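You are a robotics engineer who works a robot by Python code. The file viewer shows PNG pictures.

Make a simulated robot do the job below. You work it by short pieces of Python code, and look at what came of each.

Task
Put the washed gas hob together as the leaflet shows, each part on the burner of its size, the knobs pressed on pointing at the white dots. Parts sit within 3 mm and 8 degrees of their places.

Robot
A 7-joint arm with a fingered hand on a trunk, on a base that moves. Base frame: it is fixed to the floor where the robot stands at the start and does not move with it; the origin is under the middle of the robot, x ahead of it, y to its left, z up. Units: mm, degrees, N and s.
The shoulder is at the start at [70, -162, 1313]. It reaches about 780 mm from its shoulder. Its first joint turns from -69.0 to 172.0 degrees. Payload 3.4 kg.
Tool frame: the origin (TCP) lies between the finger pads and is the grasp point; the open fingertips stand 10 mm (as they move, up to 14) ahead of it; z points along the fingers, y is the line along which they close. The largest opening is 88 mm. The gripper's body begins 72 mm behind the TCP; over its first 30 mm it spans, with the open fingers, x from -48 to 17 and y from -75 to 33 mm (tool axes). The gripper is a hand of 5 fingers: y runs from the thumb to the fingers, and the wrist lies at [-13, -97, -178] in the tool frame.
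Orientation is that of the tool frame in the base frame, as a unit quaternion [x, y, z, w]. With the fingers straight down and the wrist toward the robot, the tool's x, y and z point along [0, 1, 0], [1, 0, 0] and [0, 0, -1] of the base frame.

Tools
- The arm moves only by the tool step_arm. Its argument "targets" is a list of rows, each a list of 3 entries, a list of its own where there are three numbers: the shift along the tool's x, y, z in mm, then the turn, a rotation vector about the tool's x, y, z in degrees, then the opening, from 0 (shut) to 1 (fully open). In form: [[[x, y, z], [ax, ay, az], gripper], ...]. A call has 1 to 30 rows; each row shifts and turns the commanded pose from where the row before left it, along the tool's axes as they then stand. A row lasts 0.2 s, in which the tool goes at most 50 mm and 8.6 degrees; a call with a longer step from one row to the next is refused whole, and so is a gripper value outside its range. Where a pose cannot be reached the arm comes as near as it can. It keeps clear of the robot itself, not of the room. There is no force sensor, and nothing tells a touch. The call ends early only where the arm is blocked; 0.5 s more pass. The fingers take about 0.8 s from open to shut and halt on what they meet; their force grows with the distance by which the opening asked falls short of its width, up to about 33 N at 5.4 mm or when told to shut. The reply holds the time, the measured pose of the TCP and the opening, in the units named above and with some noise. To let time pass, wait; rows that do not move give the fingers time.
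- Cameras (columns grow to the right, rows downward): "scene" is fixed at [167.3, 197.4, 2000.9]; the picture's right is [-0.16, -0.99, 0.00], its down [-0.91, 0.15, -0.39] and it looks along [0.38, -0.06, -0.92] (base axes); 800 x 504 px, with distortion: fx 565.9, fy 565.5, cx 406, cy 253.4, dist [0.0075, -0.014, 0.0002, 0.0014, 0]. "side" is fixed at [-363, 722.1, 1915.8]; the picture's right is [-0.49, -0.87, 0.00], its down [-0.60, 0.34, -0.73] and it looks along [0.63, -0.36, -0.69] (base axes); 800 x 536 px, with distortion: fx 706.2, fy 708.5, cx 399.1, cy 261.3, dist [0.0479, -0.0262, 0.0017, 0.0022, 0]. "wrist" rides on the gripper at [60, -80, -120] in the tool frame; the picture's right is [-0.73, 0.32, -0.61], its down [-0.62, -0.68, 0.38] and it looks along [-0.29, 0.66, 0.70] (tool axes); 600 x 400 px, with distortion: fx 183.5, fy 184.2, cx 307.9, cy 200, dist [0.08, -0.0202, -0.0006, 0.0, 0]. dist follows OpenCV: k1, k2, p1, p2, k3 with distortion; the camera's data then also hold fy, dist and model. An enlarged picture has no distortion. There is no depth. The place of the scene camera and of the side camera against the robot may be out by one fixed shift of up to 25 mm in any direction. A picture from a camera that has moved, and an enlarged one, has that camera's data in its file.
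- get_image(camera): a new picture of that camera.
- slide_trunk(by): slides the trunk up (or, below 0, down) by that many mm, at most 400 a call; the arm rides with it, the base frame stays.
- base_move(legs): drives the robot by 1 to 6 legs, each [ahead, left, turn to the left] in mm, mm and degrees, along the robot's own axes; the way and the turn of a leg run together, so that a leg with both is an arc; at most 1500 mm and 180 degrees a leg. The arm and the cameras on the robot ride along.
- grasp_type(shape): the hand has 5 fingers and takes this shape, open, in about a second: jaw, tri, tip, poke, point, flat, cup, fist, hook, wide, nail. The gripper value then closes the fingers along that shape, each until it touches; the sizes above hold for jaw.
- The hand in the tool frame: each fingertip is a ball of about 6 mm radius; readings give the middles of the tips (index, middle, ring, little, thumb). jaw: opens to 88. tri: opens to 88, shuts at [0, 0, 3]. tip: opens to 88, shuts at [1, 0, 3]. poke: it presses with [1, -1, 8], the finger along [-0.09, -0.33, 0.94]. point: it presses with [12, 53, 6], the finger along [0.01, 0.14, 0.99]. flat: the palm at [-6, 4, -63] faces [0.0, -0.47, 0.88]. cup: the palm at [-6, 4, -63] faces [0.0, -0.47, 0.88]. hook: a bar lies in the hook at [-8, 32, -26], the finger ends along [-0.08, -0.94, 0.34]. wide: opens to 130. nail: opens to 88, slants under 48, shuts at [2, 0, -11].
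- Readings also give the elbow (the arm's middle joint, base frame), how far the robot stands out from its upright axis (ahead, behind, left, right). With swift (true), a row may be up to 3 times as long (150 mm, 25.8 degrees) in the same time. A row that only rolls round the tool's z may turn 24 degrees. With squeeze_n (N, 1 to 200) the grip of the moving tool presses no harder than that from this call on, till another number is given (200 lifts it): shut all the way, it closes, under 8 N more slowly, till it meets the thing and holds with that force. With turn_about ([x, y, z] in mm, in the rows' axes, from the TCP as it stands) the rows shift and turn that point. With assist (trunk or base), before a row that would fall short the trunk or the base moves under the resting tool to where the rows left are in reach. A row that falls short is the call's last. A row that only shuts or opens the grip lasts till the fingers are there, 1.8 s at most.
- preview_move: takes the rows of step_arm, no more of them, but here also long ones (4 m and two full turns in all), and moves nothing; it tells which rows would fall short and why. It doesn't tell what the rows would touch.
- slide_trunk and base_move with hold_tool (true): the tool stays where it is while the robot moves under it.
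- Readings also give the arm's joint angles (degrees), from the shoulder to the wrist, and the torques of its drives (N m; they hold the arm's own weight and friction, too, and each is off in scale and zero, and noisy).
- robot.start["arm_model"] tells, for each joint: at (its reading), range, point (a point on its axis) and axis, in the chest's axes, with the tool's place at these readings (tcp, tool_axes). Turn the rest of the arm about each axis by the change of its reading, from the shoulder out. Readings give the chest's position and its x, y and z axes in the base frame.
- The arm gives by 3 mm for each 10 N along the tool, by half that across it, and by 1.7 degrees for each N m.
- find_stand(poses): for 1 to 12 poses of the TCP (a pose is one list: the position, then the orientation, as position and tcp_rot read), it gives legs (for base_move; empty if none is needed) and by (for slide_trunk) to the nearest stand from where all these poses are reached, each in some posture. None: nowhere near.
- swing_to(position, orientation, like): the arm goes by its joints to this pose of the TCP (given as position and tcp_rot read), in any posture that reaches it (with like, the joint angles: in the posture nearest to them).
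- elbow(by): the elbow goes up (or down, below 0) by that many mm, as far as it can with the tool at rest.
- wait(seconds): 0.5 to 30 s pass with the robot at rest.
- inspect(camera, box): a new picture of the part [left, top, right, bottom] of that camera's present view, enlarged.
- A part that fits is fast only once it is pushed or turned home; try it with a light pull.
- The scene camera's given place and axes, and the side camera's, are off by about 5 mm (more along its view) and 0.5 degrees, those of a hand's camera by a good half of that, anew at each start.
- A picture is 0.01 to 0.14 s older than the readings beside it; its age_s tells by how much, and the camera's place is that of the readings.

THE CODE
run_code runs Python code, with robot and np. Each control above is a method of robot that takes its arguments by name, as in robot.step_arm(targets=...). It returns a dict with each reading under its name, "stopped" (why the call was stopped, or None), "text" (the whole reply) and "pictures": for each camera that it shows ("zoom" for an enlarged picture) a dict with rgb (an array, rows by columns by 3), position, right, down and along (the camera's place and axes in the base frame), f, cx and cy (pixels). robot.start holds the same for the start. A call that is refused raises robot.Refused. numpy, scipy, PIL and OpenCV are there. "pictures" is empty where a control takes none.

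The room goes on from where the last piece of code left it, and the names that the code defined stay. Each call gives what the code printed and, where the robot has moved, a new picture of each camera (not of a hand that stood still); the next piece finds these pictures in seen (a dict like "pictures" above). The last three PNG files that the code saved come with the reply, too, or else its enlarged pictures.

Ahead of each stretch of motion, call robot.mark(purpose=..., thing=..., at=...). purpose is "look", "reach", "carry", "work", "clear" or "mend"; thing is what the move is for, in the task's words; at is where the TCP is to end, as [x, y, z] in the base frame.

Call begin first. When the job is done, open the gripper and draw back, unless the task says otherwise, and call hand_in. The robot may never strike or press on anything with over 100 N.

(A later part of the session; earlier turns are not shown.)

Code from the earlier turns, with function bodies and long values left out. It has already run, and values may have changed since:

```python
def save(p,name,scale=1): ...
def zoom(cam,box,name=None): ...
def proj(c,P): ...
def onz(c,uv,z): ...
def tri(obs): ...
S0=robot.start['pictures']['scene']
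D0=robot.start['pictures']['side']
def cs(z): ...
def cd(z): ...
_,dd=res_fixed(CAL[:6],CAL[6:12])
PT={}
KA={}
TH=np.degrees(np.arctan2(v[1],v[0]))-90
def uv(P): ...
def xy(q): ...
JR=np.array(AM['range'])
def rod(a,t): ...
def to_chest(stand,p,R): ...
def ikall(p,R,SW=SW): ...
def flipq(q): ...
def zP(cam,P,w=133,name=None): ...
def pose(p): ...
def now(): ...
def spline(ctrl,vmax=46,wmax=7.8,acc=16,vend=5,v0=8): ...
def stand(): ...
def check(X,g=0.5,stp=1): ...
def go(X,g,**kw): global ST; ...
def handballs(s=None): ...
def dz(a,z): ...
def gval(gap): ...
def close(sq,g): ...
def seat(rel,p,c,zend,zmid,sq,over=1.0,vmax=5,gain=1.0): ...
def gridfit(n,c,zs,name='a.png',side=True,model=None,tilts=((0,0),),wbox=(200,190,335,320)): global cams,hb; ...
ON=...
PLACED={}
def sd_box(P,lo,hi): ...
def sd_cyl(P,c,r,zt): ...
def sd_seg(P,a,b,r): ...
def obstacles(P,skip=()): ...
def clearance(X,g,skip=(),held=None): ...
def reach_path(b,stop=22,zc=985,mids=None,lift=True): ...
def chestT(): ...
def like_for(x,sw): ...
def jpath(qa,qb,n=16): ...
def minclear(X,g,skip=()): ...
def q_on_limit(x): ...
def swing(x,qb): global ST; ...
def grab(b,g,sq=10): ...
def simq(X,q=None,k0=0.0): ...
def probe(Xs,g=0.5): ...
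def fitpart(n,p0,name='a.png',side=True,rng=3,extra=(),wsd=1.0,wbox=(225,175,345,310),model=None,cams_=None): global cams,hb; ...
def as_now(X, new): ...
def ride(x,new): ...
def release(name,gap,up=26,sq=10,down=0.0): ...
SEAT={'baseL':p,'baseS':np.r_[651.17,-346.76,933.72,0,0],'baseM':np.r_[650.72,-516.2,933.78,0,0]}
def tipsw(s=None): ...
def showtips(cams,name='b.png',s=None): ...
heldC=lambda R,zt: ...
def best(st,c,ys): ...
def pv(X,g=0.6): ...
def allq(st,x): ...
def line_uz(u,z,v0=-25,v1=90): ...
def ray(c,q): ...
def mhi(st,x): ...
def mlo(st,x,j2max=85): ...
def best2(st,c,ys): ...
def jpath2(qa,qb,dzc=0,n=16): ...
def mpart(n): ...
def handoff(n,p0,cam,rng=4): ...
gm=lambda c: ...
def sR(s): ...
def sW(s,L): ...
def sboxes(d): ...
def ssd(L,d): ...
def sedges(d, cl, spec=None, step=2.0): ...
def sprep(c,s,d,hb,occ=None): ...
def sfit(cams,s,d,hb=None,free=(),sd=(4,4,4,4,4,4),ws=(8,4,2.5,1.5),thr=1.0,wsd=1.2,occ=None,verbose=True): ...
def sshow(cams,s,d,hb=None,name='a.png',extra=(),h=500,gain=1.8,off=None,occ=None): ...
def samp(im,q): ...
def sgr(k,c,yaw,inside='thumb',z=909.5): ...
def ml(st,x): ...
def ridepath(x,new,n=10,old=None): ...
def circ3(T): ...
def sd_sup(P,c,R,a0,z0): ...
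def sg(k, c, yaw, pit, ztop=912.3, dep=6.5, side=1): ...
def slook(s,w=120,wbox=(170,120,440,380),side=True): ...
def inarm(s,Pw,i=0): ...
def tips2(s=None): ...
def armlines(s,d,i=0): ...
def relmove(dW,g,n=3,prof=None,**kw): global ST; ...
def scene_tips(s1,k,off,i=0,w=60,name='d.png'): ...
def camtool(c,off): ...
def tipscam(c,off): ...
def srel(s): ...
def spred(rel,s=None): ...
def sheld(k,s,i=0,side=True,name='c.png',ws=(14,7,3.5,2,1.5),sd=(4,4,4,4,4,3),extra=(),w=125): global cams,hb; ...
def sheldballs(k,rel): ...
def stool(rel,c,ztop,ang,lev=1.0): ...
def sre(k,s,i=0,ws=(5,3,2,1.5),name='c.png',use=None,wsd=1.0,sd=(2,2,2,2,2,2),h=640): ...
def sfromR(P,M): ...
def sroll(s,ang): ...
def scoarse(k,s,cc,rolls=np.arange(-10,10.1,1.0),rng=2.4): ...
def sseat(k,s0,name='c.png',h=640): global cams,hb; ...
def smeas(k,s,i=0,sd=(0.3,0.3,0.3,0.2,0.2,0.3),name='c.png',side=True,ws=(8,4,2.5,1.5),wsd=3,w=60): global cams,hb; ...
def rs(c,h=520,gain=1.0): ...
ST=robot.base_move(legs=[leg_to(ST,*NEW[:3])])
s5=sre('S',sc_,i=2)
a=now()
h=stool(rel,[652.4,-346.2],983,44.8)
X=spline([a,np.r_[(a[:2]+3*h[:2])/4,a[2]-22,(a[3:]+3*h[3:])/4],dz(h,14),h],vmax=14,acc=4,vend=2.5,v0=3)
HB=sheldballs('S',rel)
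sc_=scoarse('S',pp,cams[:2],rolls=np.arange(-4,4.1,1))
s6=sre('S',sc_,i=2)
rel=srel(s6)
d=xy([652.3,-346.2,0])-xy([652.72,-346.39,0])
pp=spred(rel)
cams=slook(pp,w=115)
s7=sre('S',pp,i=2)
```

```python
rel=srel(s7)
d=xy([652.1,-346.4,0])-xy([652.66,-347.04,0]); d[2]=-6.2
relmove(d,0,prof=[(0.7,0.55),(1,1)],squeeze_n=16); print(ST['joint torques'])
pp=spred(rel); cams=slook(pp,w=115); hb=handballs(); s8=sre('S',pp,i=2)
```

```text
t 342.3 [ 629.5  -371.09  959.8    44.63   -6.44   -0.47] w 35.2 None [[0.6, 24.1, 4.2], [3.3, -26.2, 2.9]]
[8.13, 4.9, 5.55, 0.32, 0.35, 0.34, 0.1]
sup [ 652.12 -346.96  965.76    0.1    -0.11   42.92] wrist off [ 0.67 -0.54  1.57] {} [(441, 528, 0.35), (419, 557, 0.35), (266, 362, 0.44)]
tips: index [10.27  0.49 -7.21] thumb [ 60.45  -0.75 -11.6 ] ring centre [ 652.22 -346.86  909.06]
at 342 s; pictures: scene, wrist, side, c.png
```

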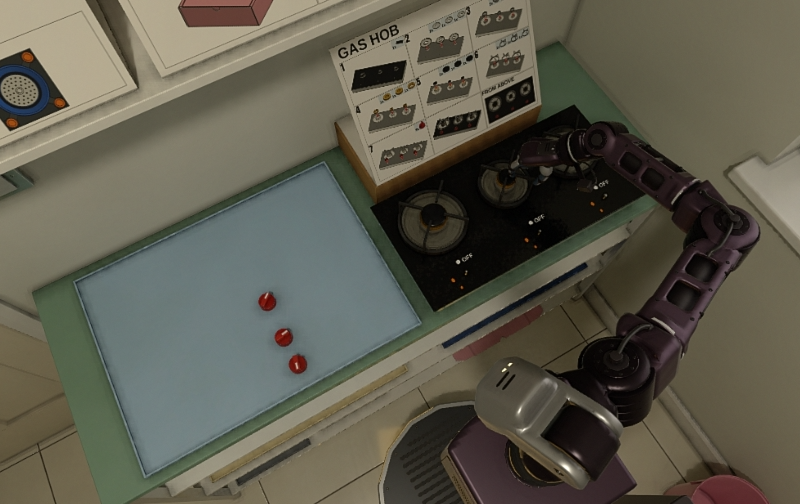

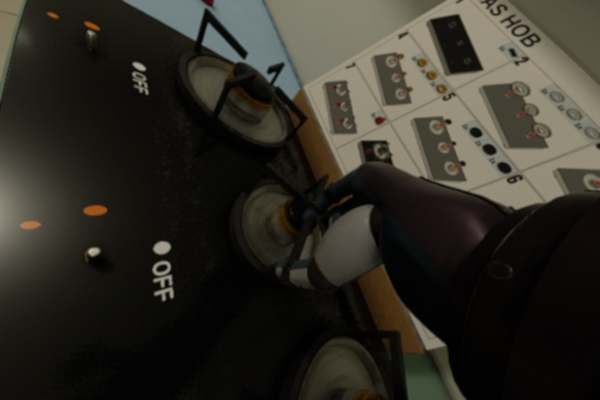

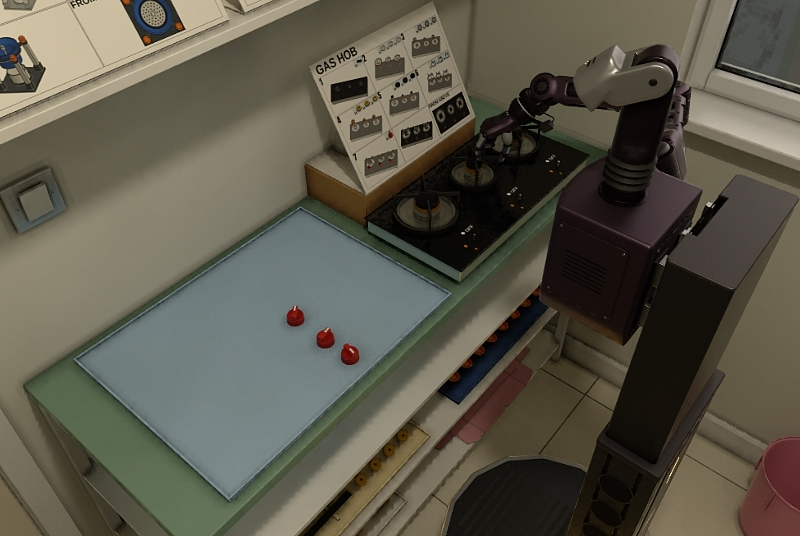

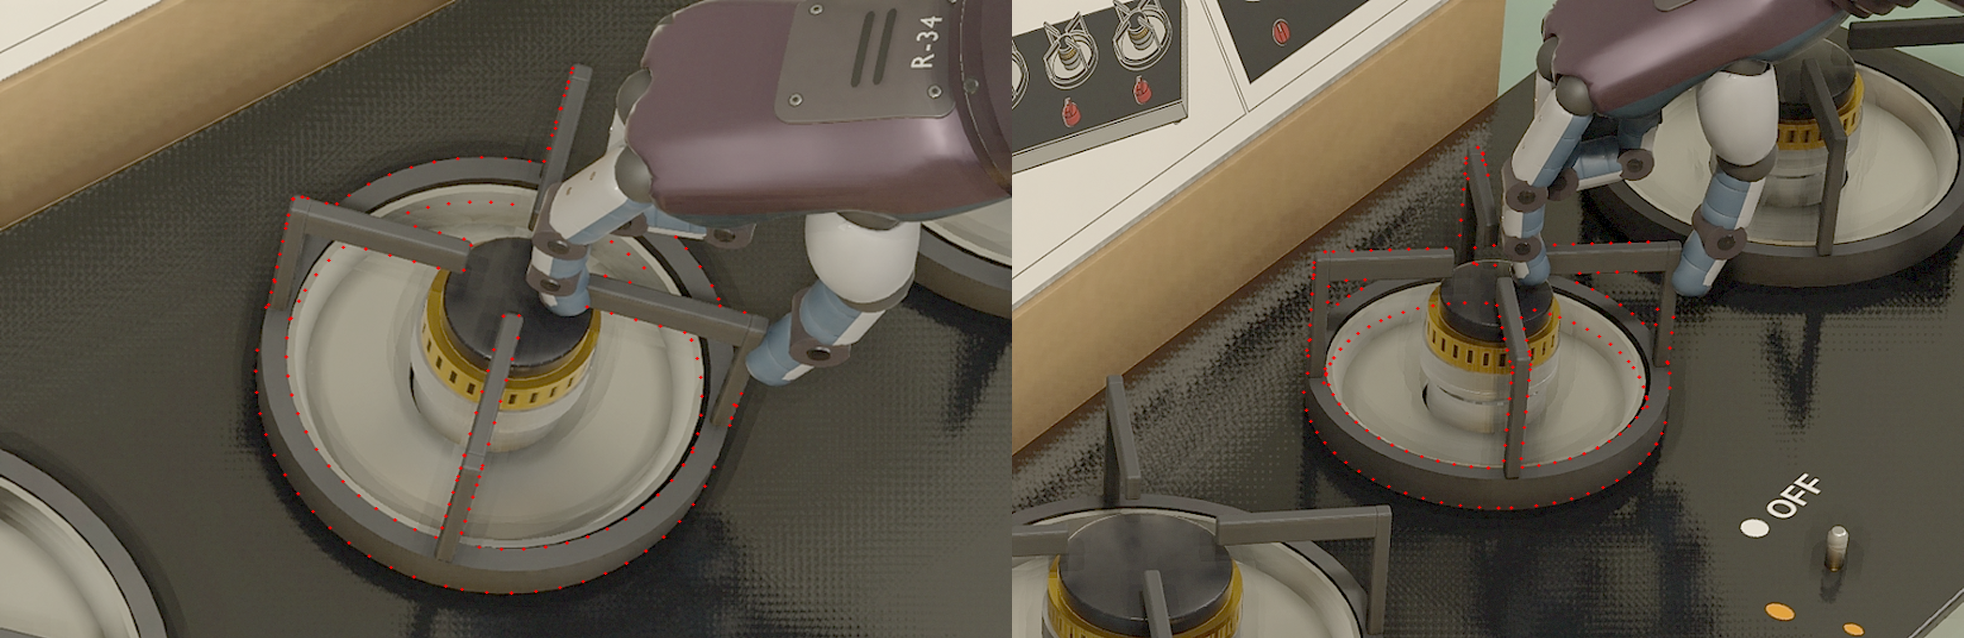

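```python
release('small pan support',50,up=42,sq=16,down=0.5)
s9=sseat('S',s8); SEAT['supS']=s9; ON['supS']=False; PLACED['supS']=1; print(ST['gripper_width'])
```

```text
t 344.6 at [ 628.99 -370.47 1004.     44.63   -6.55   -0.44] err  w 50.8 q [67.6, 77.7, -72.6, 85.3, 117.1, -52.5, -49.9]
tips [[0.9, 29.5, 3.5], [-7.1, -2.8, -38.7], [-0.4, -31.8, 3.0]]
sup [ 652.45 -346.92  965.54   -0.07   -0.11   42.51] wrist off [0. 0. 0.] {} [(364, 387, 0.46), (377, 441, 0.47)]
off burner centre [ 1.   -0.52]
50.8
at 345 s; pictures: scene, wrist, side, c.png
```

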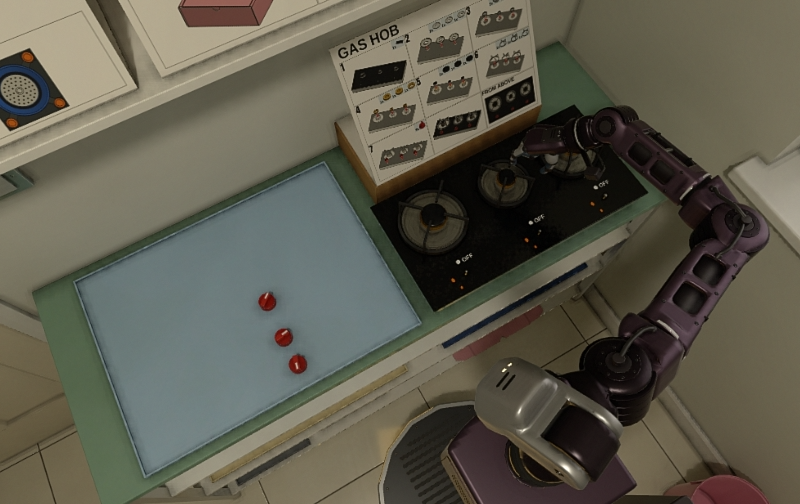

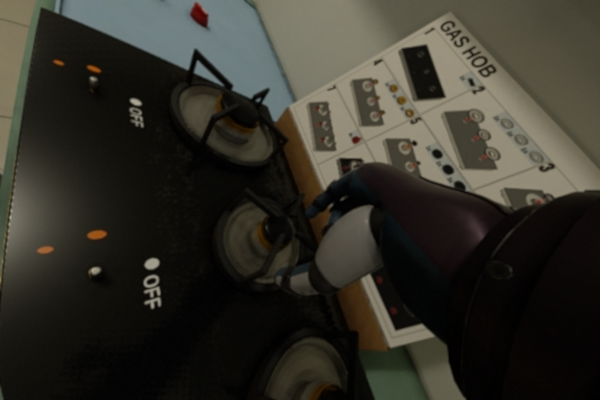

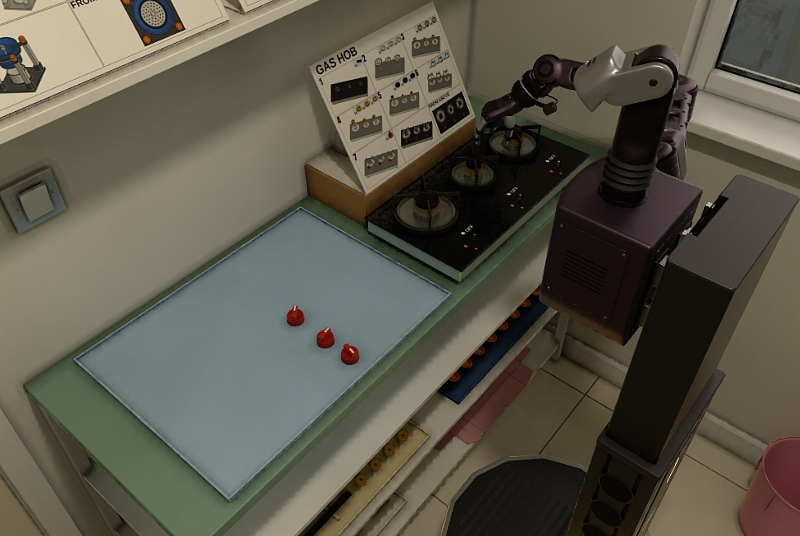

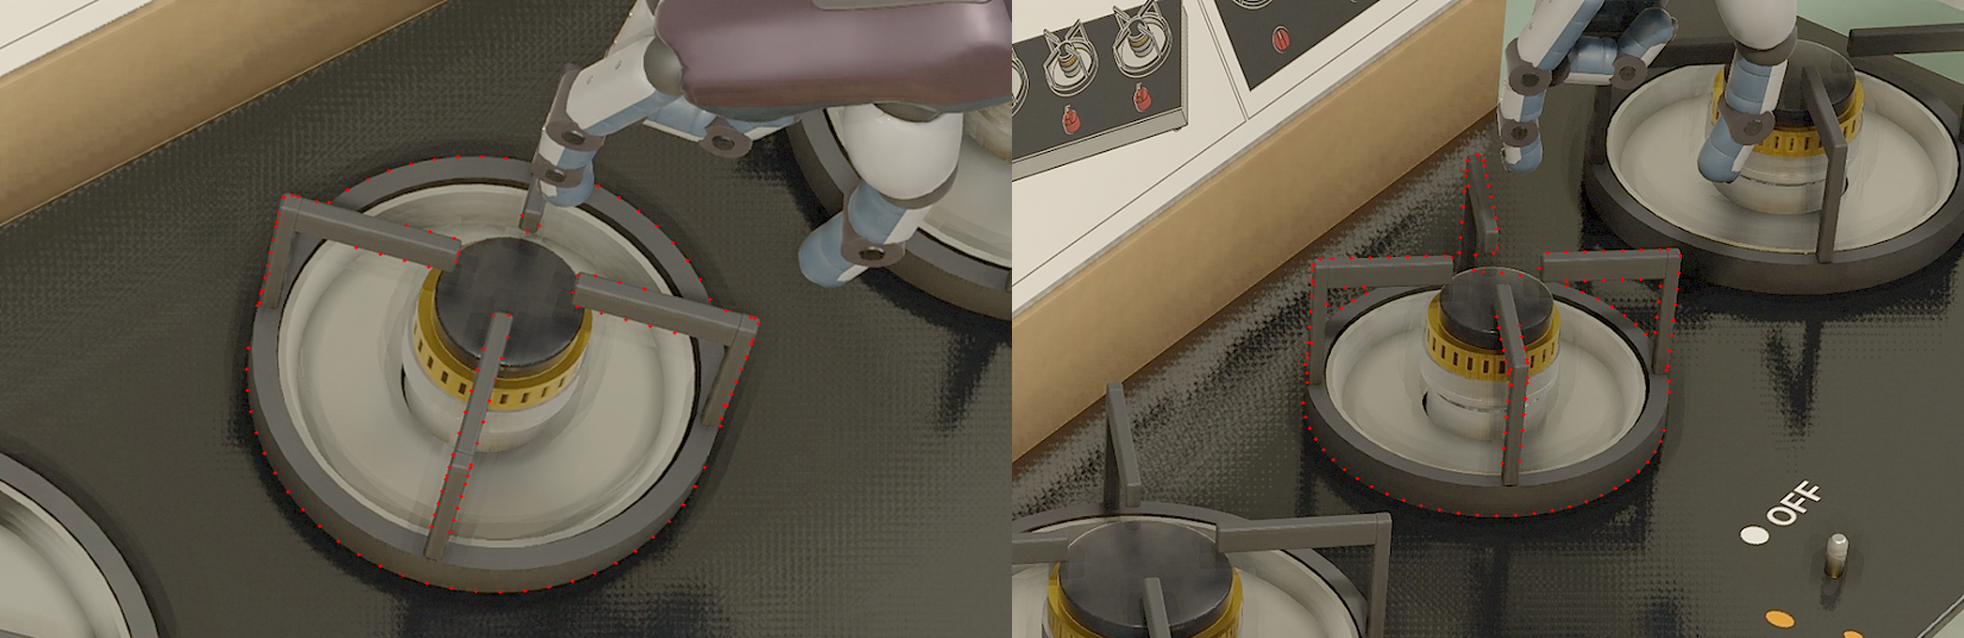

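```python
print({k:(np.round(uv(KA[k][0][:3]),2),np.round(KA[k][0],2),np.round(KA[k][1],2),KA[k][2]) for k in KA})
print({k:np.round(uv(PT[k]),2) for k in PT if k[:4]=='spin'},{k:np.round(uv(dd[k]),2) for k in dd})
im=[]
for cam in ('scene','side'):
    im.append(np.hstack([rs(zP(cam,np.r_[KA[k][0][:2],868],34),400,1.5)[:,:620] for k in ('k1','k2','k3')]))
w=min(i.shape[1] for i in im); save(np.vstack([i[:,:w] for i in im]),'a.png')
im=[]
for cam in ('scene','side'):
    im.append(np.hstack([rs(zP(cam,np.r_[PT[k][:2],914],20),400,2.0)[:,:620] for k in ('spinL','spinS','spinM')]))
w=min(i.shape[1] for i in im); save(np.vstack([i[:,:w] for i in im]),'b.png')
z1=robot.inspect(camera='scene',box=[365,122,445,177])['pictures']['zoom']; z2=robot.inspect(camera='side',box=[350,130,420,180])['pictures']['zoom']
save(np.hstack([rs(z1,600,1.4),rs(z2,600,1.4)]),'c.png')
```

```text
{'k1': (array([686.13, 215.08, 855.09]), array([566.29, 443.12, 855.09,  17.88]), array([572.49, 439.54, 882.45]), np.float64(-29.450934670502743)), 'k2': (array([600.17, 217.46, 855.03]), array([485.01, 415.05, 855.03,  17.87]), array([488.69, 408.72, 882.04]), np.float64(-60.3262274794136)), 'k3': (array([535.83, 216.19, 854.96]), array([425.24, 391.17, 854.96,  17.9 ]), array([417.99, 390.1 , 882.05]), np.float64(-171.1245225595839))}
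{'spinL': array([ 520.22, -166.13,  921.13]), 'spinS': array([ 519.74, -346.29,  921.17]), 'spinM': array([ 519.1 , -516.12,  921.22])} {'dL': array([ 549.25, -166.11,  907.68]), 'dM': array([ 548.69, -346.24,  907.75]), 'dR': array([ 548.14, -516.23,  907.92]), 'oL1': array([ 520.23, -135.92,  907.73]), 'oL2': array([ 498.19, -142.98,  907.73]), 'oM1': array([ 519.73, -316.07,  907.81]), 'oM2': array([ 497.69, -323.21,  907.77]), 'oR1': array([ 519.3 , -486.31,  907.79]), 'oR2': array([ 497.25, -493.13,  907.77]), 't1': array([ 337.  , -651.91,   -1.03]), 'hL': array([821.15, 134.91, 856.64]), 'hM': array([668.12, 107.4 , 856.93]), 'hS': array([591.53, 487.79, 856.98]), 't2': array([338.5 , -49.3 ,  -2.19])}
at 345 s; pictures: a.png, b.png, c.png
```

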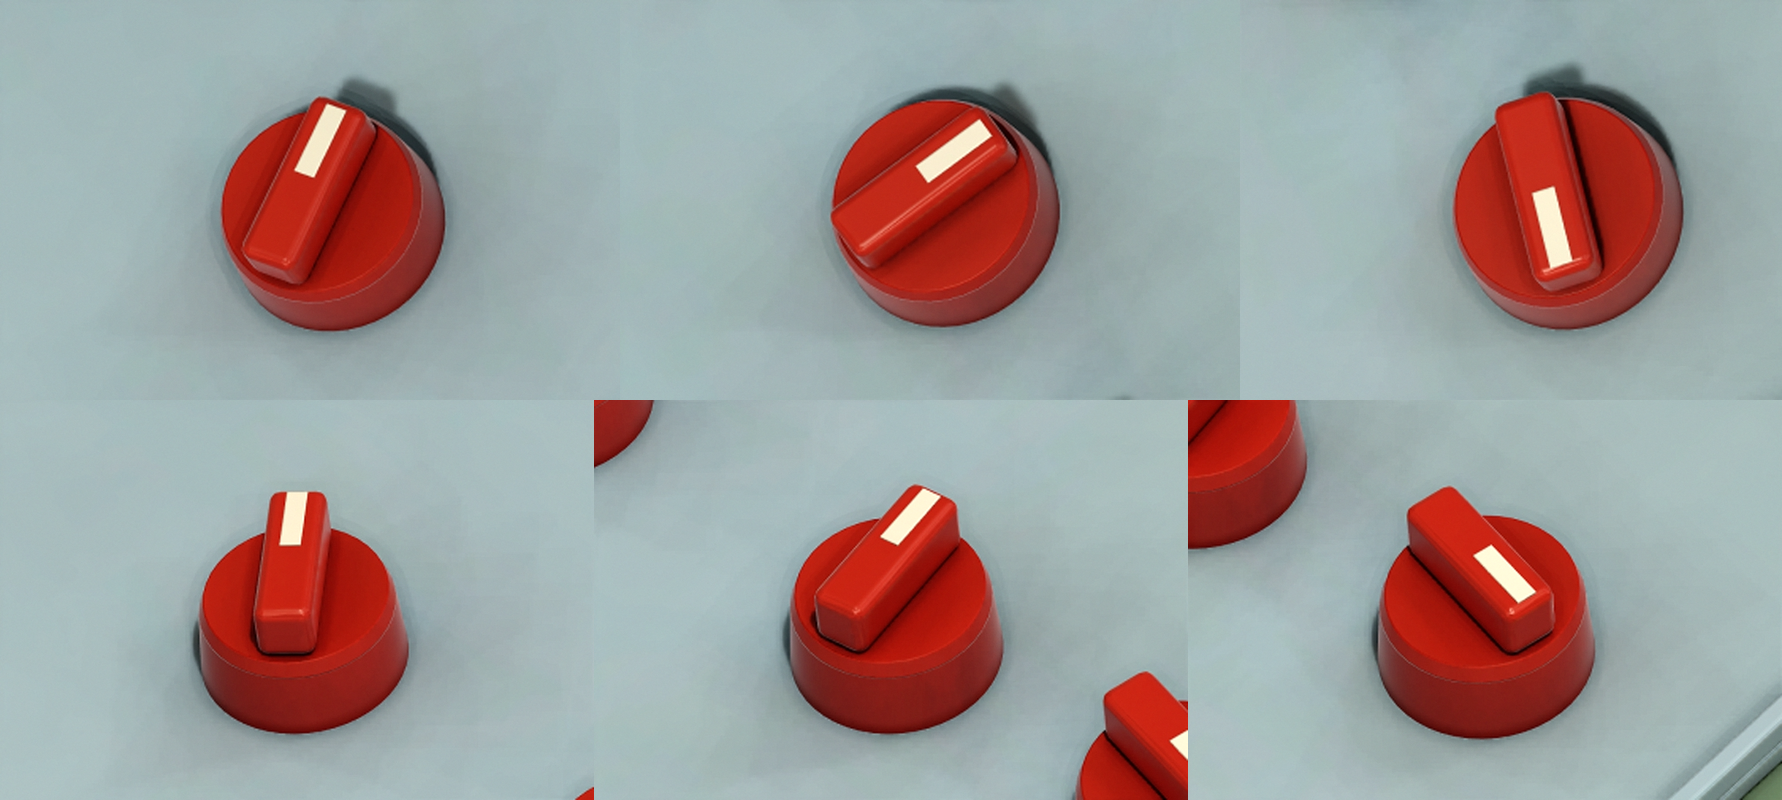

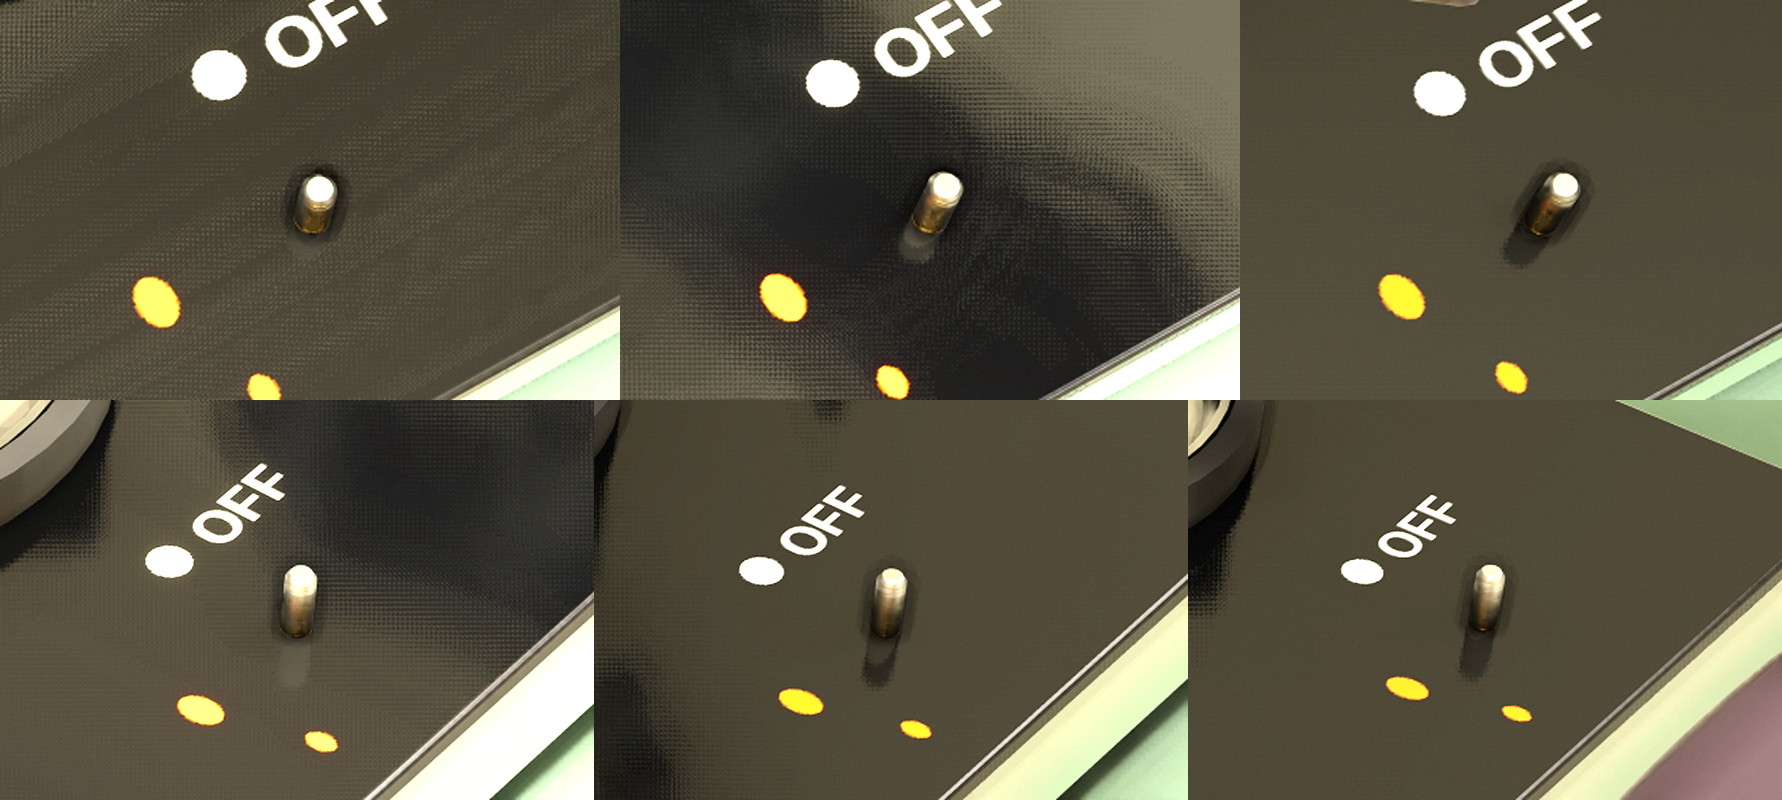

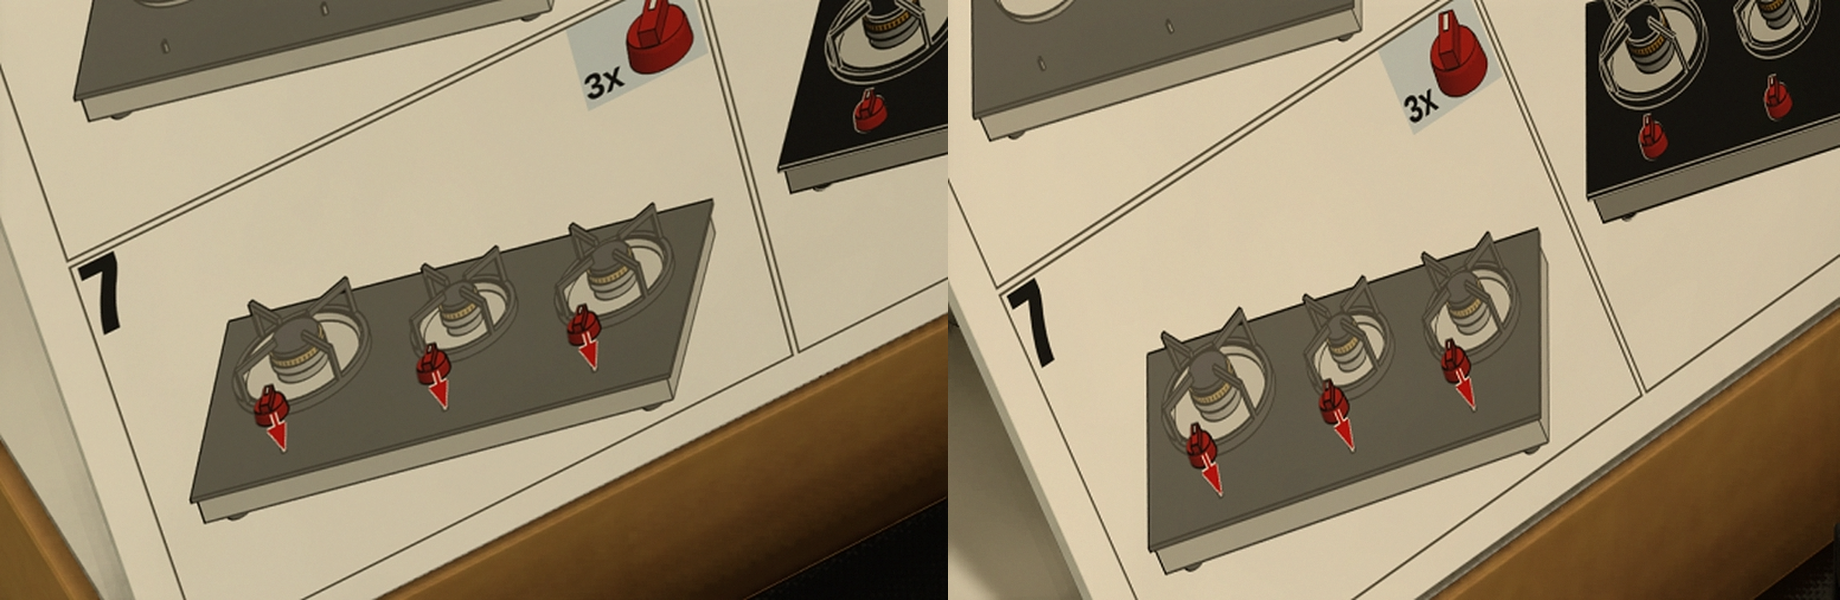

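```python
print(stand(), np.round(JR,0).tolist())
SPN={k:uv(PT['spin'+k]) for k in 'LSM'}; KU={k:np.r_[uv(KA[k][0][:3])[:2],KA[k][2]-TH] for k in KA}; print(KU)
for st in [(133,-7,0,1222),(133,100,0,1222),(133,200,0,1222),(60,100,0,1222)]:
    print('stand',st)
    for k in 'LSM':
        print('  spin',k,[(y,)+mlo(st,np.r_[SPN[k][:2],935,y,0,0])[:1]+((mlo(st,np.r_[SPN[k][:2],935,y,0,0])[1] or [0,0])[1],) for y in (-90,-60,-30,0,30,60,90)])
    for k in KU:
        print('  ',k,[(y,)+mlo(st,np.r_[KU[k][:2],880,y,0,0])[:1]+((mlo(st,np.r_[KU[k][:2],880,y,0,0])[1] or [0,0])[1],) for y in (-30,9,40,78,100)])
```

```text
(np.float64(132.37592762582364), np.float64(-6.580561161687351), np.float64(0.043782416106374455), np.float64(1222.0)) [[-66.0, 170.0], [-23.0, 147.0], [-147.0, 147.0], [2.0, 144.0], [-164.0, 164.0], [-81.0, 81.0], [-172.0, 172.0]]
{'k1': array([686.13, 215.08, -50.09]), 'k2': array([600.17, 217.46, -80.96]), 'k3': array([ 535.83,  216.19, -191.76])}
stand (133, -7, 0, 1222)
  spin L [(-90, -5, 21), (-60, -2, 24), (-30, 1, 33), (0, 2, 63), (30, 8, 56), (60, 18, 63), (90, 30, 66)]
  spin S [(-90, 0, 128), (-60, 7, 121), (-30, 12, 86), (0, 18, 68), (30, 28, 73), (60, 34, 88), (90, 16, 78)]
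  spin M [(-90, 14, 111), (-60, 31, 107), (-30, 41, 97), (0, 49, 98), (30, 29, 92), (60, 10, 79), (90, -13, 64)]
   k1 [(-30, -99, 0), (9, 2, -20), (40, 10, -13), (78, -99, 0), (100, -99, 0)]
   k2 [(-30, -7, -31), (9, 8, -15), (40, 17, -5), (78, 18, -4), (100, 13, -10)]
   k3 [(-30, -8, -32), (9, 4, -18), (40, 17, -6), (78, 23, 0), (100, 20, -3)]
stand (133, 100, 0, 1222)
  spin L [(-90, -2, 40), (-60, 0, 134), (-30, 6, 123), (0, 8, 65), (30, 17, 66), (60, 29, 82), (90, 24, 76)]
  spin S [(-90, 8, 116), (-60, 22, 110), (-30, 28, 97), (0, 37, 98), (30, 41, 95), (60, 20, 86), (90, 4, 72)]
  spin M [(-90, 13, 82), (-60, 39, 96), (-30, 53, 93), (0, 36, 85), (30, -99, 0), (60, -99, 0), (90, -99, 0)]
   k1 [(-30, 7, -15), (9, 23, 1), (40, 32, 9), (78, 28, 6), (100, 6, -9)]
   k2 [(-30, 5, -18), (9, 19, -3), (40, 32, 10), (78, 38, 16), (100, 33, 11)]
   k3 [(-30, 2, -20), (9, 13, -8), (40, 25, 8), (78, 40, 18), (100, 38, 16)]
stand (133, 200, 0, 1222)
  spin L [(-90, 2, 124), (-60, 11, 117), (-30, 16, 90), (0, 22, 67), (30, 33, 95), (60, 30, 88), (90, 13, 76)]
  spin S [(-90, 18, 109), (-60, 36, 105), (-30, 49, 97), (0, 45, 95), (30, 25, 87), (60, 0, 70), (90, -99, 0)]
  spin M [(-90, 13, 53), (-60, 19, 58), (-30, -99, 0), (0, -99, 0), (30, -99, 0), (60, -99, 0), (90, -99, 0)]
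   k1 [(-30, 13, 1), (9, 28, 17), (40, 41, 25), (78, 41, 21), (100, 24, 12)]
   k2 [(-30, 8, -1), (9, 17, 17), (40, 35, 30), (78, 44, 31), (100, 37, 26)]
   k3 [(-30, 3, -4), (9, 11, 10), (40, 22, 33), (78, 33, 37), (100, 39, 32)]
stand (60, 100, 0, 1222)
  spin L [(-90, 0, 36), (-60, 3, 45), (-30, 12, 60), (0, 23, 74), (30, 32, 74), (60, 38, 71), (90, 22, 60)]
  spin S [(-90, 3, 59), (-60, 12, 74), (-30, 31, 83), (0, 48, 86), (30, 38, 82), (60, 17, 70), (90, -10, 53)]
  spin M [(-90, 19, 65), (-60, 33, 76), (-30, 37, 76), (0, 11, 58), (30, -99, 0), (60, -99, 0), (90, -99, 0)]
   k1 [(-30, -99, 0), (9, 16, -6), (40, 20, -3), (78, -99, 0), (100, -99, 0)]
   k2 [(-30, 7, -15), (9, 22, 0), (40, 32, 10), (78, 30, 7), (100, 18, -2)]
   k3 [(-30, 5, -16), (9, 20, -3), (40, 32, 12), (78, 38, 15), (100, 32, 10)]
at 345 s; pictures: none, as the robot has not moved
```

```python
import itertools,time
print([ (k,v) for k,v in robot.start.items() if 'trunk' in k or 'chest' in k])
PK={'k1':np.r_[KU['k1'][:2],880,KU['k1'][2]+90,0,0],'k2':np.r_[KU['k2'][:2],880,KU['k2'][2]+90,0,0],'k3':np.r_[KU['k3'][:2],880,KU['k3'][2]+270,0,0]}
PL={'L':np.r_[SPN['L'][:2],935,90,0,0],'S':np.r_[SPN['S'][:2],935,90,0,0],'M':np.r_[SPN['M'][:2],935,-90,0,0]}
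t0=time.time(); res=[]
for u,v,hd,z in itertools.product((40,80,120,160),(-40,0,40,80),(-10,0,10,20),(1160,1222,1290)):
    o=[mlo((u,v,hd,z),x) for x in list(PK.values())+list(PL.values())]
    res.append((min(m for m,_ in o),(u,v,hd,z),[m for m,_ in o],[(q or [0,0])[1] for _,q in o]))
res.sort(key=lambda r:-r[0]); print(time.time()-t0)
for r in res[:25]: print(r)
```

```text
[('trunk travel left (down, up)', [-799.0, 141.0]), ('chest position', [0.5, -2.9, 1313.4]), ('chest axes', [[1.0, 0.0, -0.0001], [0.0, 1.0, 0.0024], [0.0001, -0.0024, 1.0]])]
3.32674503326416
(18, (120, 0, 20, 1290), [37, 18, 45, 32, 20, 20], [14, 3, 23, 78, 97, 100])
(17, (80, 0, 20, 1290), [23, 22, 45, 39, 17, 21], [2, 4, 22, 83, 87, 94])
(17, (120, 40, 10, 1290), [30, 20, 40, 37, 17, 17], [7, -2, 18, 79, 83, 89])
(16, (120, 0, 10, 1222), [26, 16, 36, 28, 19, 16], [3, -6, 13, 80, 97, 104])
(16, (120, 0, 20, 1222), [38, 16, 41, 25, 18, 18], [18, 3, 25, 95, 104, 108])
(16, (160, 40, 10, 1222), [35, 16, 37, 24, 17, 20], [13, -5, 19, 86, 100, 105])
(15, (80, 0, 20, 1222), [37, 21, 44, 33, 15, 18], [15, 6, 25, 98, 99, 104])
(15, (120, -40, 20, 1290), [28, 19, 39, 28, 22, 15], [5, -4, 16, 71, 97, 99])
(15, (120, 0, 10, 1290), [21, 16, 34, 35, 22, 15], [-2, -5, 11, 75, 85, 98])
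(15, (160, 0, 20, 1290), [38, 15, 41, 24, 24, 19], [16, -1, 23, 66, 104, 106])
(15, (160, 40, 10, 1290), [34, 15, 41, 31, 20, 22], [11, -4, 19, 82, 91, 95])
(14, (80, -40, 20, 1222), [26, 21, 41, 30, 21, 14], [4, -1, 18, 84, 98, 105])
(14, (120, 0, 10, 1160), [28, 16, 36, 25, 15, 14], [6, -5, 14, 108, 104, 112])
(14, (120, 0, 20, 1160), [35, 16, 38, 21, 14, 16], [19, 5, 26, 99, 111, 116])
(14, (120, 40, 10, 1222), [34, 18, 41, 30, 14, 20], [11, -1, 19, 84, 99, 103])
(14, (120, 40, 20, 1290), [42, 16, 45, 36, 14, 25], [22, 10, 30, 92, 95, 100])
(14, (160, -40, 20, 1290), [32, 15, 38, 20, 27, 14], [9, -7, 16, 65, 103, 105])
(14, (160, 0, 10, 1160), [30, 14, 35, 16, 17, 14], [7, -8, 12, 85, 107, 114])
(14, (160, 0, 10, 1290), [26, 14, 35, 27, 23, 17], [3, -9, 12, 75, 92, 96])
(14, (160, 0, 20, 1222), [35, 14, 36, 16, 21, 18], [18, 0, 24, 104, 110, 114])
(13, (120, -40, 20, 1222), [33, 17, 40, 21, 24, 13], [11, -2, 18, 78, 104, 108])
(13, (120, 40, 0, 1290), [13, 14, 29, 36, 16, 16], [-10, -8, 6, 64, 68, 75])
(13, (160, -40, 20, 1222), [33, 16, 38, 13, 25, 13], [11, -6, 17, 67, 110, 113])
(13, (160, 0, 10, 1222), [29, 13, 35, 19, 21, 16], [6, -9, 13, 78, 99, 106])
(13, (160, 0, 20, 1160), [32, 15, 30, 13, 16, 17], [19, 1, 26, 109, 117, 121])
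at 345 s; pictures: none, as the robot has not moved
```

```python
def mlo2(st,x,j2max=82):
    pc,Rc=to_chest(st,*pose(x)); o=ikall(pc,Rc,np.radians(np.arange(20,135,5.)))
    if o is None: return (-99,None)
    q=flipq(o[0]); m=np.minimum(q-JR[:,0],JR[:,1]-q); m[:,3]=np.minimum(q[:,3]-20,m[:,3]); m=m.min(1); m=np.where(q[:,1]>j2max,-50,m)
    i=m.argmax(); return int(m[i]),np.round(q[i]).astype(int).tolist()
res=[]; rS=[]
for u,v,hd,z in itertools.product((20,50,80,110,140,170),(-80,-40,0,40,70,100,130,160),(-10,-5,0,5,10,15),(1222,1260,1300,1340)):
    o=[mlo2((u,v,hd,z),x) for x in list(PK.values())+list(PL.values())]; m=[m for m,_ in o]
    res.append((min(m[:4]+m[5:]),(u,v,hd,z),m,[(q or [0,0])[1] for _,q in o]))
res.sort(key=lambda r:-r[0])
for r in res[:16]: print(r)
print()
for r in sorted(res,key=lambda r:-min(r[2]))[:10]: print(r)
print()
for r in sorted(res,key=lambda r:-r[2][4])[:10]: print(r)
print()
for r in [r for r in res if r[1][3]==1222][:8]: print(r)
```

```text
(25, (50, 100, 10, 1260), [25, 25, 45, 25, -99, 26], [3, 11, 26, 73, 0, 75])
(25, (80, 100, 15, 1340), [27, 25, 50, 30, -99, 25], [4, 14, 30, 77, 0, 70])
(24, (80, 100, 10, 1300), [31, 24, 48, 30, -4, 30], [9, 10, 26, 75, 66, 77])
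(24, (110, 100, 5, 1340), [25, 24, 42, 33, 0, 33], [3, 3, 19, 70, 61, 72])
(23, (50, 100, 15, 1260), [33, 23, 47, 25, -99, 27], [17, 16, 33, 80, 0, 82])
(23, (50, 100, 15, 1300), [23, 27, 49, 26, -99, 23], [2, 16, 31, 77, 0, 74])
(23, (80, 70, 10, 1300), [23, 24, 43, 32, 6, 25], [2, 4, 21, 74, 71, 79])
(23, (80, 130, 0, 1260), [27, 24, 42, 23, -99, 24], [5, 4, 20, 64, 0, 65])
(23, (110, 130, 0, 1300), [29, 23, 43, 27, -99, 28], [6, 3, 20, 67, 0, 68])
(22, (80, 100, 5, 1260), [30, 22, 44, 25, -2, 22], [7, 5, 21, 72, 65, 75])
(22, (80, 100, 5, 1300), [22, 24, 42, 29, -6, 28], [-1, 3, 20, 68, 58, 71])
(22, (80, 100, 15, 1300), [38, 22, 48, 26, -4, 25], [19, 16, 33, 82, 72, 81])
(22, (80, 130, 5, 1260), [35, 22, 45, 23, -99, 27], [13, 11, 27, 72, 0, 72])
(22, (80, 130, 10, 1260), [43, 22, 45, 23, -99, 28], [21, 15, 33, 79, 0, 79])
(22, (110, 40, 15, 1340), [27, 22, 44, 40, 15, 22], [5, 3, 21, 79, 80, 81])
(22, (110, 70, 10, 1340), [26, 22, 43, 36, 10, 30], [4, 4, 20, 75, 73, 80])

(18, (140, 40, 10, 1340), [27, 19, 39, 42, 19, 18], [5, -4, 16, 76, 81, 80])
(17, (140, 40, 5, 1340), [19, 17, 33, 41, 19, 25], [-3, -6, 11, 70, 75, 79])
(18, (110, 40, 5, 1300), [18, 18, 34, 37, 16, 19], [-4, -5, 11, 69, 73, 78])
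(18, (140, 40, 15, 1340), [35, 18, 45, 40, 16, 19], [12, 2, 22, 81, 81, 79])
(17, (110, 40, 10, 1340), [17, 22, 38, 39, 16, 26], [-5, -1, 15, 72, 76, 80])
(17, (170, 70, 5, 1340), [30, 17, 40, 41, 16, 21], [7, -5, 17, 76, 79, 80])
(16, (140, 0, 15, 1340), [26, 19, 38, 36, 24, 16], [4, -3, 15, 73, 82, 80])
(16, (170, 40, 10, 1340), [31, 16, 40, 36, 19, 20], [8, -4, 17, 76, 82, 81])
(16, (170, 70, 0, 1340), [23, 16, 35, 39, 16, 25], [0, -7, 12, 70, 73, 78])
(22, (110, 40, 15, 1340), [27, 22, 44, 40, 15, 22], [5, 3, 21, 79, 80, 81])

(-99, (170, -80, 0, 1340), [-99, -99, 4, 32, 37, 7], [0, 0, -18, 52, 72, 68])
(-99, (170, -80, 5, 1340), [-99, -9, 11, 30, 37, 8], [0, -32, -12, 57, 78, 76])
(-99, (140, -80, 0, 1340), [-99, -99, 1, 39, 36, 8], [0, 0, -22, 50, 67, 64])
(-99, (170, -80, -5, 1340), [-99, -99, -1, 35, 36, 7], [0, 0, -25, 47, 65, 60])
(-99, (170, -80, 10, 1340), [-99, 0, 17, 27, 36, 1], [0, -23, -6, 58, 82, 81])
(-99, (140, -80, 5, 1340), [-99, -99, 8, 36, 35, 9], [0, 0, -14, 56, 74, 71])
(-99, (140, -80, 10, 1340), [-99, -5, 15, 34, 35, 10], [0, -28, -7, 61, 80, 79])
(-99, (140, -80, -5, 1340), [-99, -99, -8, 42, 34, 8], [0, 0, -31, 44, 60, 56])
(-99, (140, -80, 5, 1300), [-99, -6, 11, 30, 34, 3], [0, -30, -11, 58, 78, 76])
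(-99, (140, -80, 15, 1340), [-99, 4, 22, 31, 34, 3], [0, -18, -1, 62, 81, 80])

(21, (80, 130, -5, 1222), [21, 22, 38, 21, -99, 22], [-1, -1, 15, 58, 0, 60])
(20, (50, 100, 5, 1222), [24, 25, 43, 21, -12, 20], [2, 5, 20, 68, 58, 71])
(20, (80, 130, 0, 1222), [30, 24, 43, 20, -99, 22], [7, 4, 21, 65, 0, 67])
(20, (110, 130, -5, 1222), [27, 21, 39, 21, -7, 20], [4, -2, 17, 64, 56, 66])
(20, (110, 130, 0, 1222), [34, 20, 42, 21, -6, 20], [12, 5, 23, 72, 64, 75])
(20, (140, 160, -10, 1222), [28, 20, 40, 20, -15, 23], [6, -2, 17, 62, 49, 63])
(19, (50, 100, 10, 1222), [33, 24, 45, 21, -10, 19], [12, 11, 28, 76, 66, 78])
(19, (50, 130, 5, 1222), [30, 25, 45, 19, -99, 19], [9, 10, 26, 68, 0, 68])
at 345 s; pictures: none, as the robot has not moved
```

```python
res=[]
ALL=list(PK.values())+list(PL.values())
for u,v,hd,z in itertools.product((110,130,150,170),(0,20,40,60),(0,5,10,15),(1320,1350,1380,1410)):
    o=[mlo2((u,v,hd,z),x,80) for x in ALL]; m=[m for m,_ in o]
    o2=[mlo2((u,v,hd,z),dz(x,50),82)[0] for x in ALL]
    res.append((min(m+o2),(u,v,hd,z),m,o2,[(q or [0,0])[1] for _,q in o]))
res.sort(key=lambda r:-r[0])
for r in res[:14]: print(r)
st=res[0][1]
for x in ALL: print(mlo2(st,x,80))
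print(ST['joint angles'])
```

```text
(17, (150, 40, 15, 1410), [17, 23, 39, 45, 18, 32], [34, 19, 44, 42, 19, 25], [-5, 0, 17, 72, 72, 76])
(17, (170, 40, 10, 1410), [18, 20, 35, 47, 21, 30], [29, 17, 39, 39, 21, 21], [-4, -3, 12, 70, 72, 77])
(16, (130, 40, 15, 1380), [21, 23, 41, 43, 17, 27], [35, 19, 45, 41, 16, 19], [-1, 1, 19, 75, 76, 78])
(16, (150, 40, 10, 1380), [22, 20, 37, 46, 20, 26], [29, 18, 40, 38, 16, 17], [0, -2, 14, 72, 75, 79])
(16, (170, 40, 15, 1410), [27, 20, 40, 46, 20, 31], [35, 16, 44, 38, 21, 18], [4, 0, 18, 72, 73, 76])
(16, (170, 60, 5, 1380), [23, 18, 36, 44, 18, 29], [29, 16, 38, 38, 18, 19], [1, -4, 13, 71, 73, 78])
(16, (170, 60, 10, 1410), [25, 20, 39, 44, 16, 33], [33, 17, 42, 42, 17, 27], [2, -2, 16, 71, 71, 76])
(15, (150, 60, 5, 1380), [19, 19, 35, 42, 15, 30], [26, 17, 38, 42, 16, 24], [-3, -3, 12, 68, 70, 75])
(15, (170, 20, 15, 1410), [20, 20, 37, 45, 24, 28], [32, 17, 41, 36, 24, 15], [-2, -3, 14, 72, 74, 77])
(15, (170, 40, 10, 1380), [26, 18, 37, 43, 21, 25], [31, 15, 40, 34, 17, 17], [4, -4, 15, 74, 78, 79])
(15, (170, 60, 5, 1410), [15, 20, 33, 44, 16, 32], [26, 17, 37, 43, 18, 28], [-7, -3, 11, 67, 67, 73])
(15, (170, 60, 15, 1410), [32, 20, 44, 43, 16, 34], [39, 15, 46, 41, 18, 20], [9, 2, 21, 72, 73, 75])
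(14, (130, 60, 5, 1350), [20, 20, 36, 39, 14, 28], [26, 19, 38, 36, 14, 21], [-2, -2, 13, 69, 71, 76])
(14, (150, 20, 10, 1380), [14, 18, 33, 45, 22, 23], [25, 17, 36, 36, 19, 14], [-8, -4, 10, 71, 76, 80])
(17, [35, -5, -34, 37, 16, -33, 1])
(23, [57, 0, -121, 63, 23, -57, 114])
(39, [43, 17, -92, 73, 44, -27, 7])
(45, [14, 72, -60, 92, 118, -35, -93])
(18, [6, 72, -51, 54, 142, -63, -131])
(32, [-6, 76, -44, 68, 43, -49, 125])
[67.6, 77.7, -72.6, 85.3, 117.1, -52.5, -49.9]
at 345 s; pictures: none, as the robot has not moved
```

```python
a_=zoom('scene',[430,330,680,504]) if False else None
z1=robot.inspect(camera='scene',box=[420,330,696,504])['pictures']['zoom']; z2=robot.inspect(camera='side',box=[480,20,800,234])['pictures']['zoom']
print(z1['rgb'].shape,z2['rgb'].shape)
save(np.hstack([rs(z1,504,1.6),rs(z2,536,1.6)[:504]]),'a.png')
```

```text
(506, 800, 3) (538, 800, 3)
at 345 s; pictures: a.png
```

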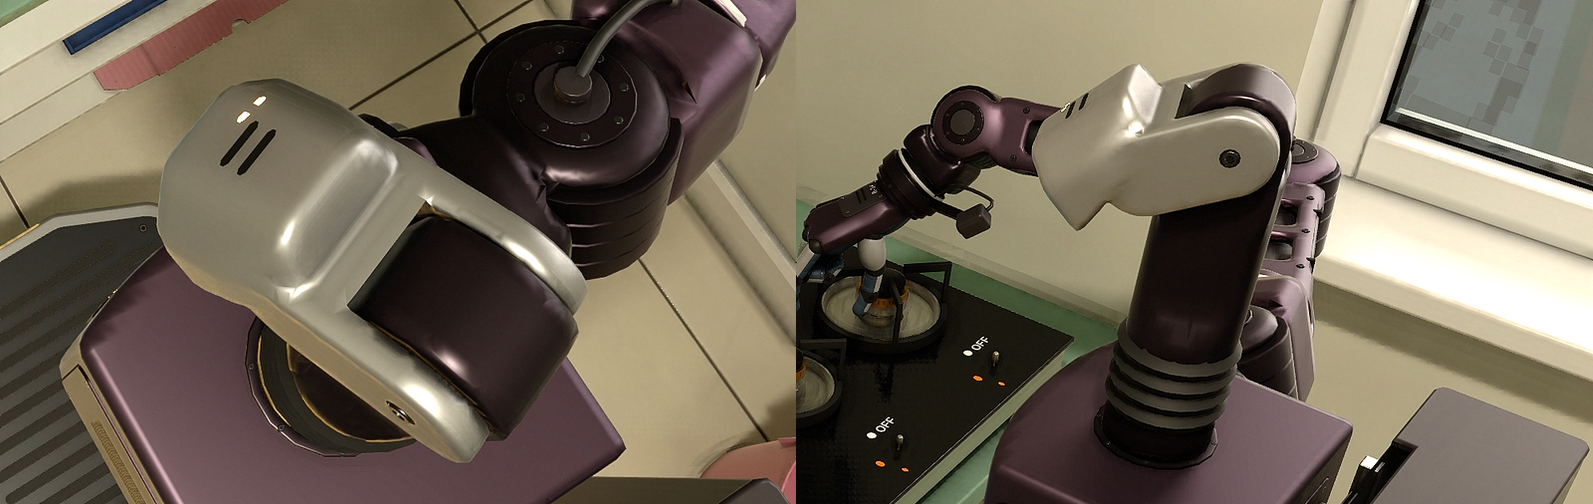

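```python
c1=cs(z1); c2=cd(z2); f1=506/504; f2=538/536
def T2(p,q): 
    P,e=tri([(c1,np.array(p)*f1),(c2,(np.array(q)-[796,0])*f2)]); return uv(P),e
for nme,p,q in [('slot',(250,146),(1076,105)),('pivot',(399,412),(1229,158)),('ridge R',(368,150),(1137,70)),('ridge L',(287,245),(1135,128)),('torso front L',(82,343),(993,468)),('torso back R',(622,448),(1351,428))]:
    print(nme,*T2(p,q))
C=cs(S0); print('scene cam',uv(C['position']),'side',uv(cd(D0)['position']))
hz=T2((250,146),(1076,105))[0][2]-12
HEAD=np.array([uv(onz(c1,np.array([p])*f1,hz)[0]) for p in [(160,215),(180,150),(228,90),(270,80),(310,95)]]); print(HEAD)
cur=np.array(stand())
def moved(P,st):
    Q=(P-np.r_[cur[:2],cur[3]])@rod([0,0,1],np.radians(st[2]-cur[2])).T; return Q+np.r_[st[:2],st[3]]
for st in [(140,40,5,1340),(150,40,10,1380),(170,40,10,1410),(110,40,5,1300)]:
    print(st,np.round(proj(C,np.array([xy(p) for p in moved(HEAD,st)]))).astype(int).tolist())
print([np.round(proj(C,PT['spin'+k])[0]) for k in 'LSM'],[np.round(proj(C,KA[k][0][:3])[0]) for k in KA])
```

```text
slot [ 258.75   16.62 1481.3 ] [0.33 0.33]
pivot [ 173.27   22.22 1484.03] [0.02 0.02]
ridge R [ 240.04   -9.29 1496.53] [1.34 1.34]
ridge L [ 225.92   22.47 1482.27] [2.49 2.49]
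torso front L [ 239.66   74.98 1288.79] [0.11 0.11]
torso back R [  99.23  -90.26 1288.36] [0.03 0.03]
scene cam [ 223.25  135.76 1992.49] side [ -87.78  822.21 1920.64]
[[ 255.49   49.77 1469.3 ]
 [ 269.24   33.52 1469.3 ]
 [ 277.6     9.89 1469.3 ]
 [ 273.57   -3.56 1469.3 ]
 [ 263.19  -11.92 1469.3 ]]
(140, 40, 5, 1340) [[422, 420], [429, 389], [449, 361], [468, 355], [486, 360]]
(150, 40, 10, 1380) [[406, 415], [412, 381], [431, 348], [451, 340], [471, 344]]
(170, 40, 10, 1410) [[389, 379], [395, 343], [416, 309], [437, 300], [458, 305]]
(110, 40, 5, 1300) [[441, 462], [448, 433], [466, 405], [484, 400], [501, 405]]
[array([466., 271.]), array([540., 231.]), array([606., 195.])] [array([268., 303.]), array([284., 338.]), array([298., 365.])]
at 345 s; pictures: none, as the robot has not moved
```

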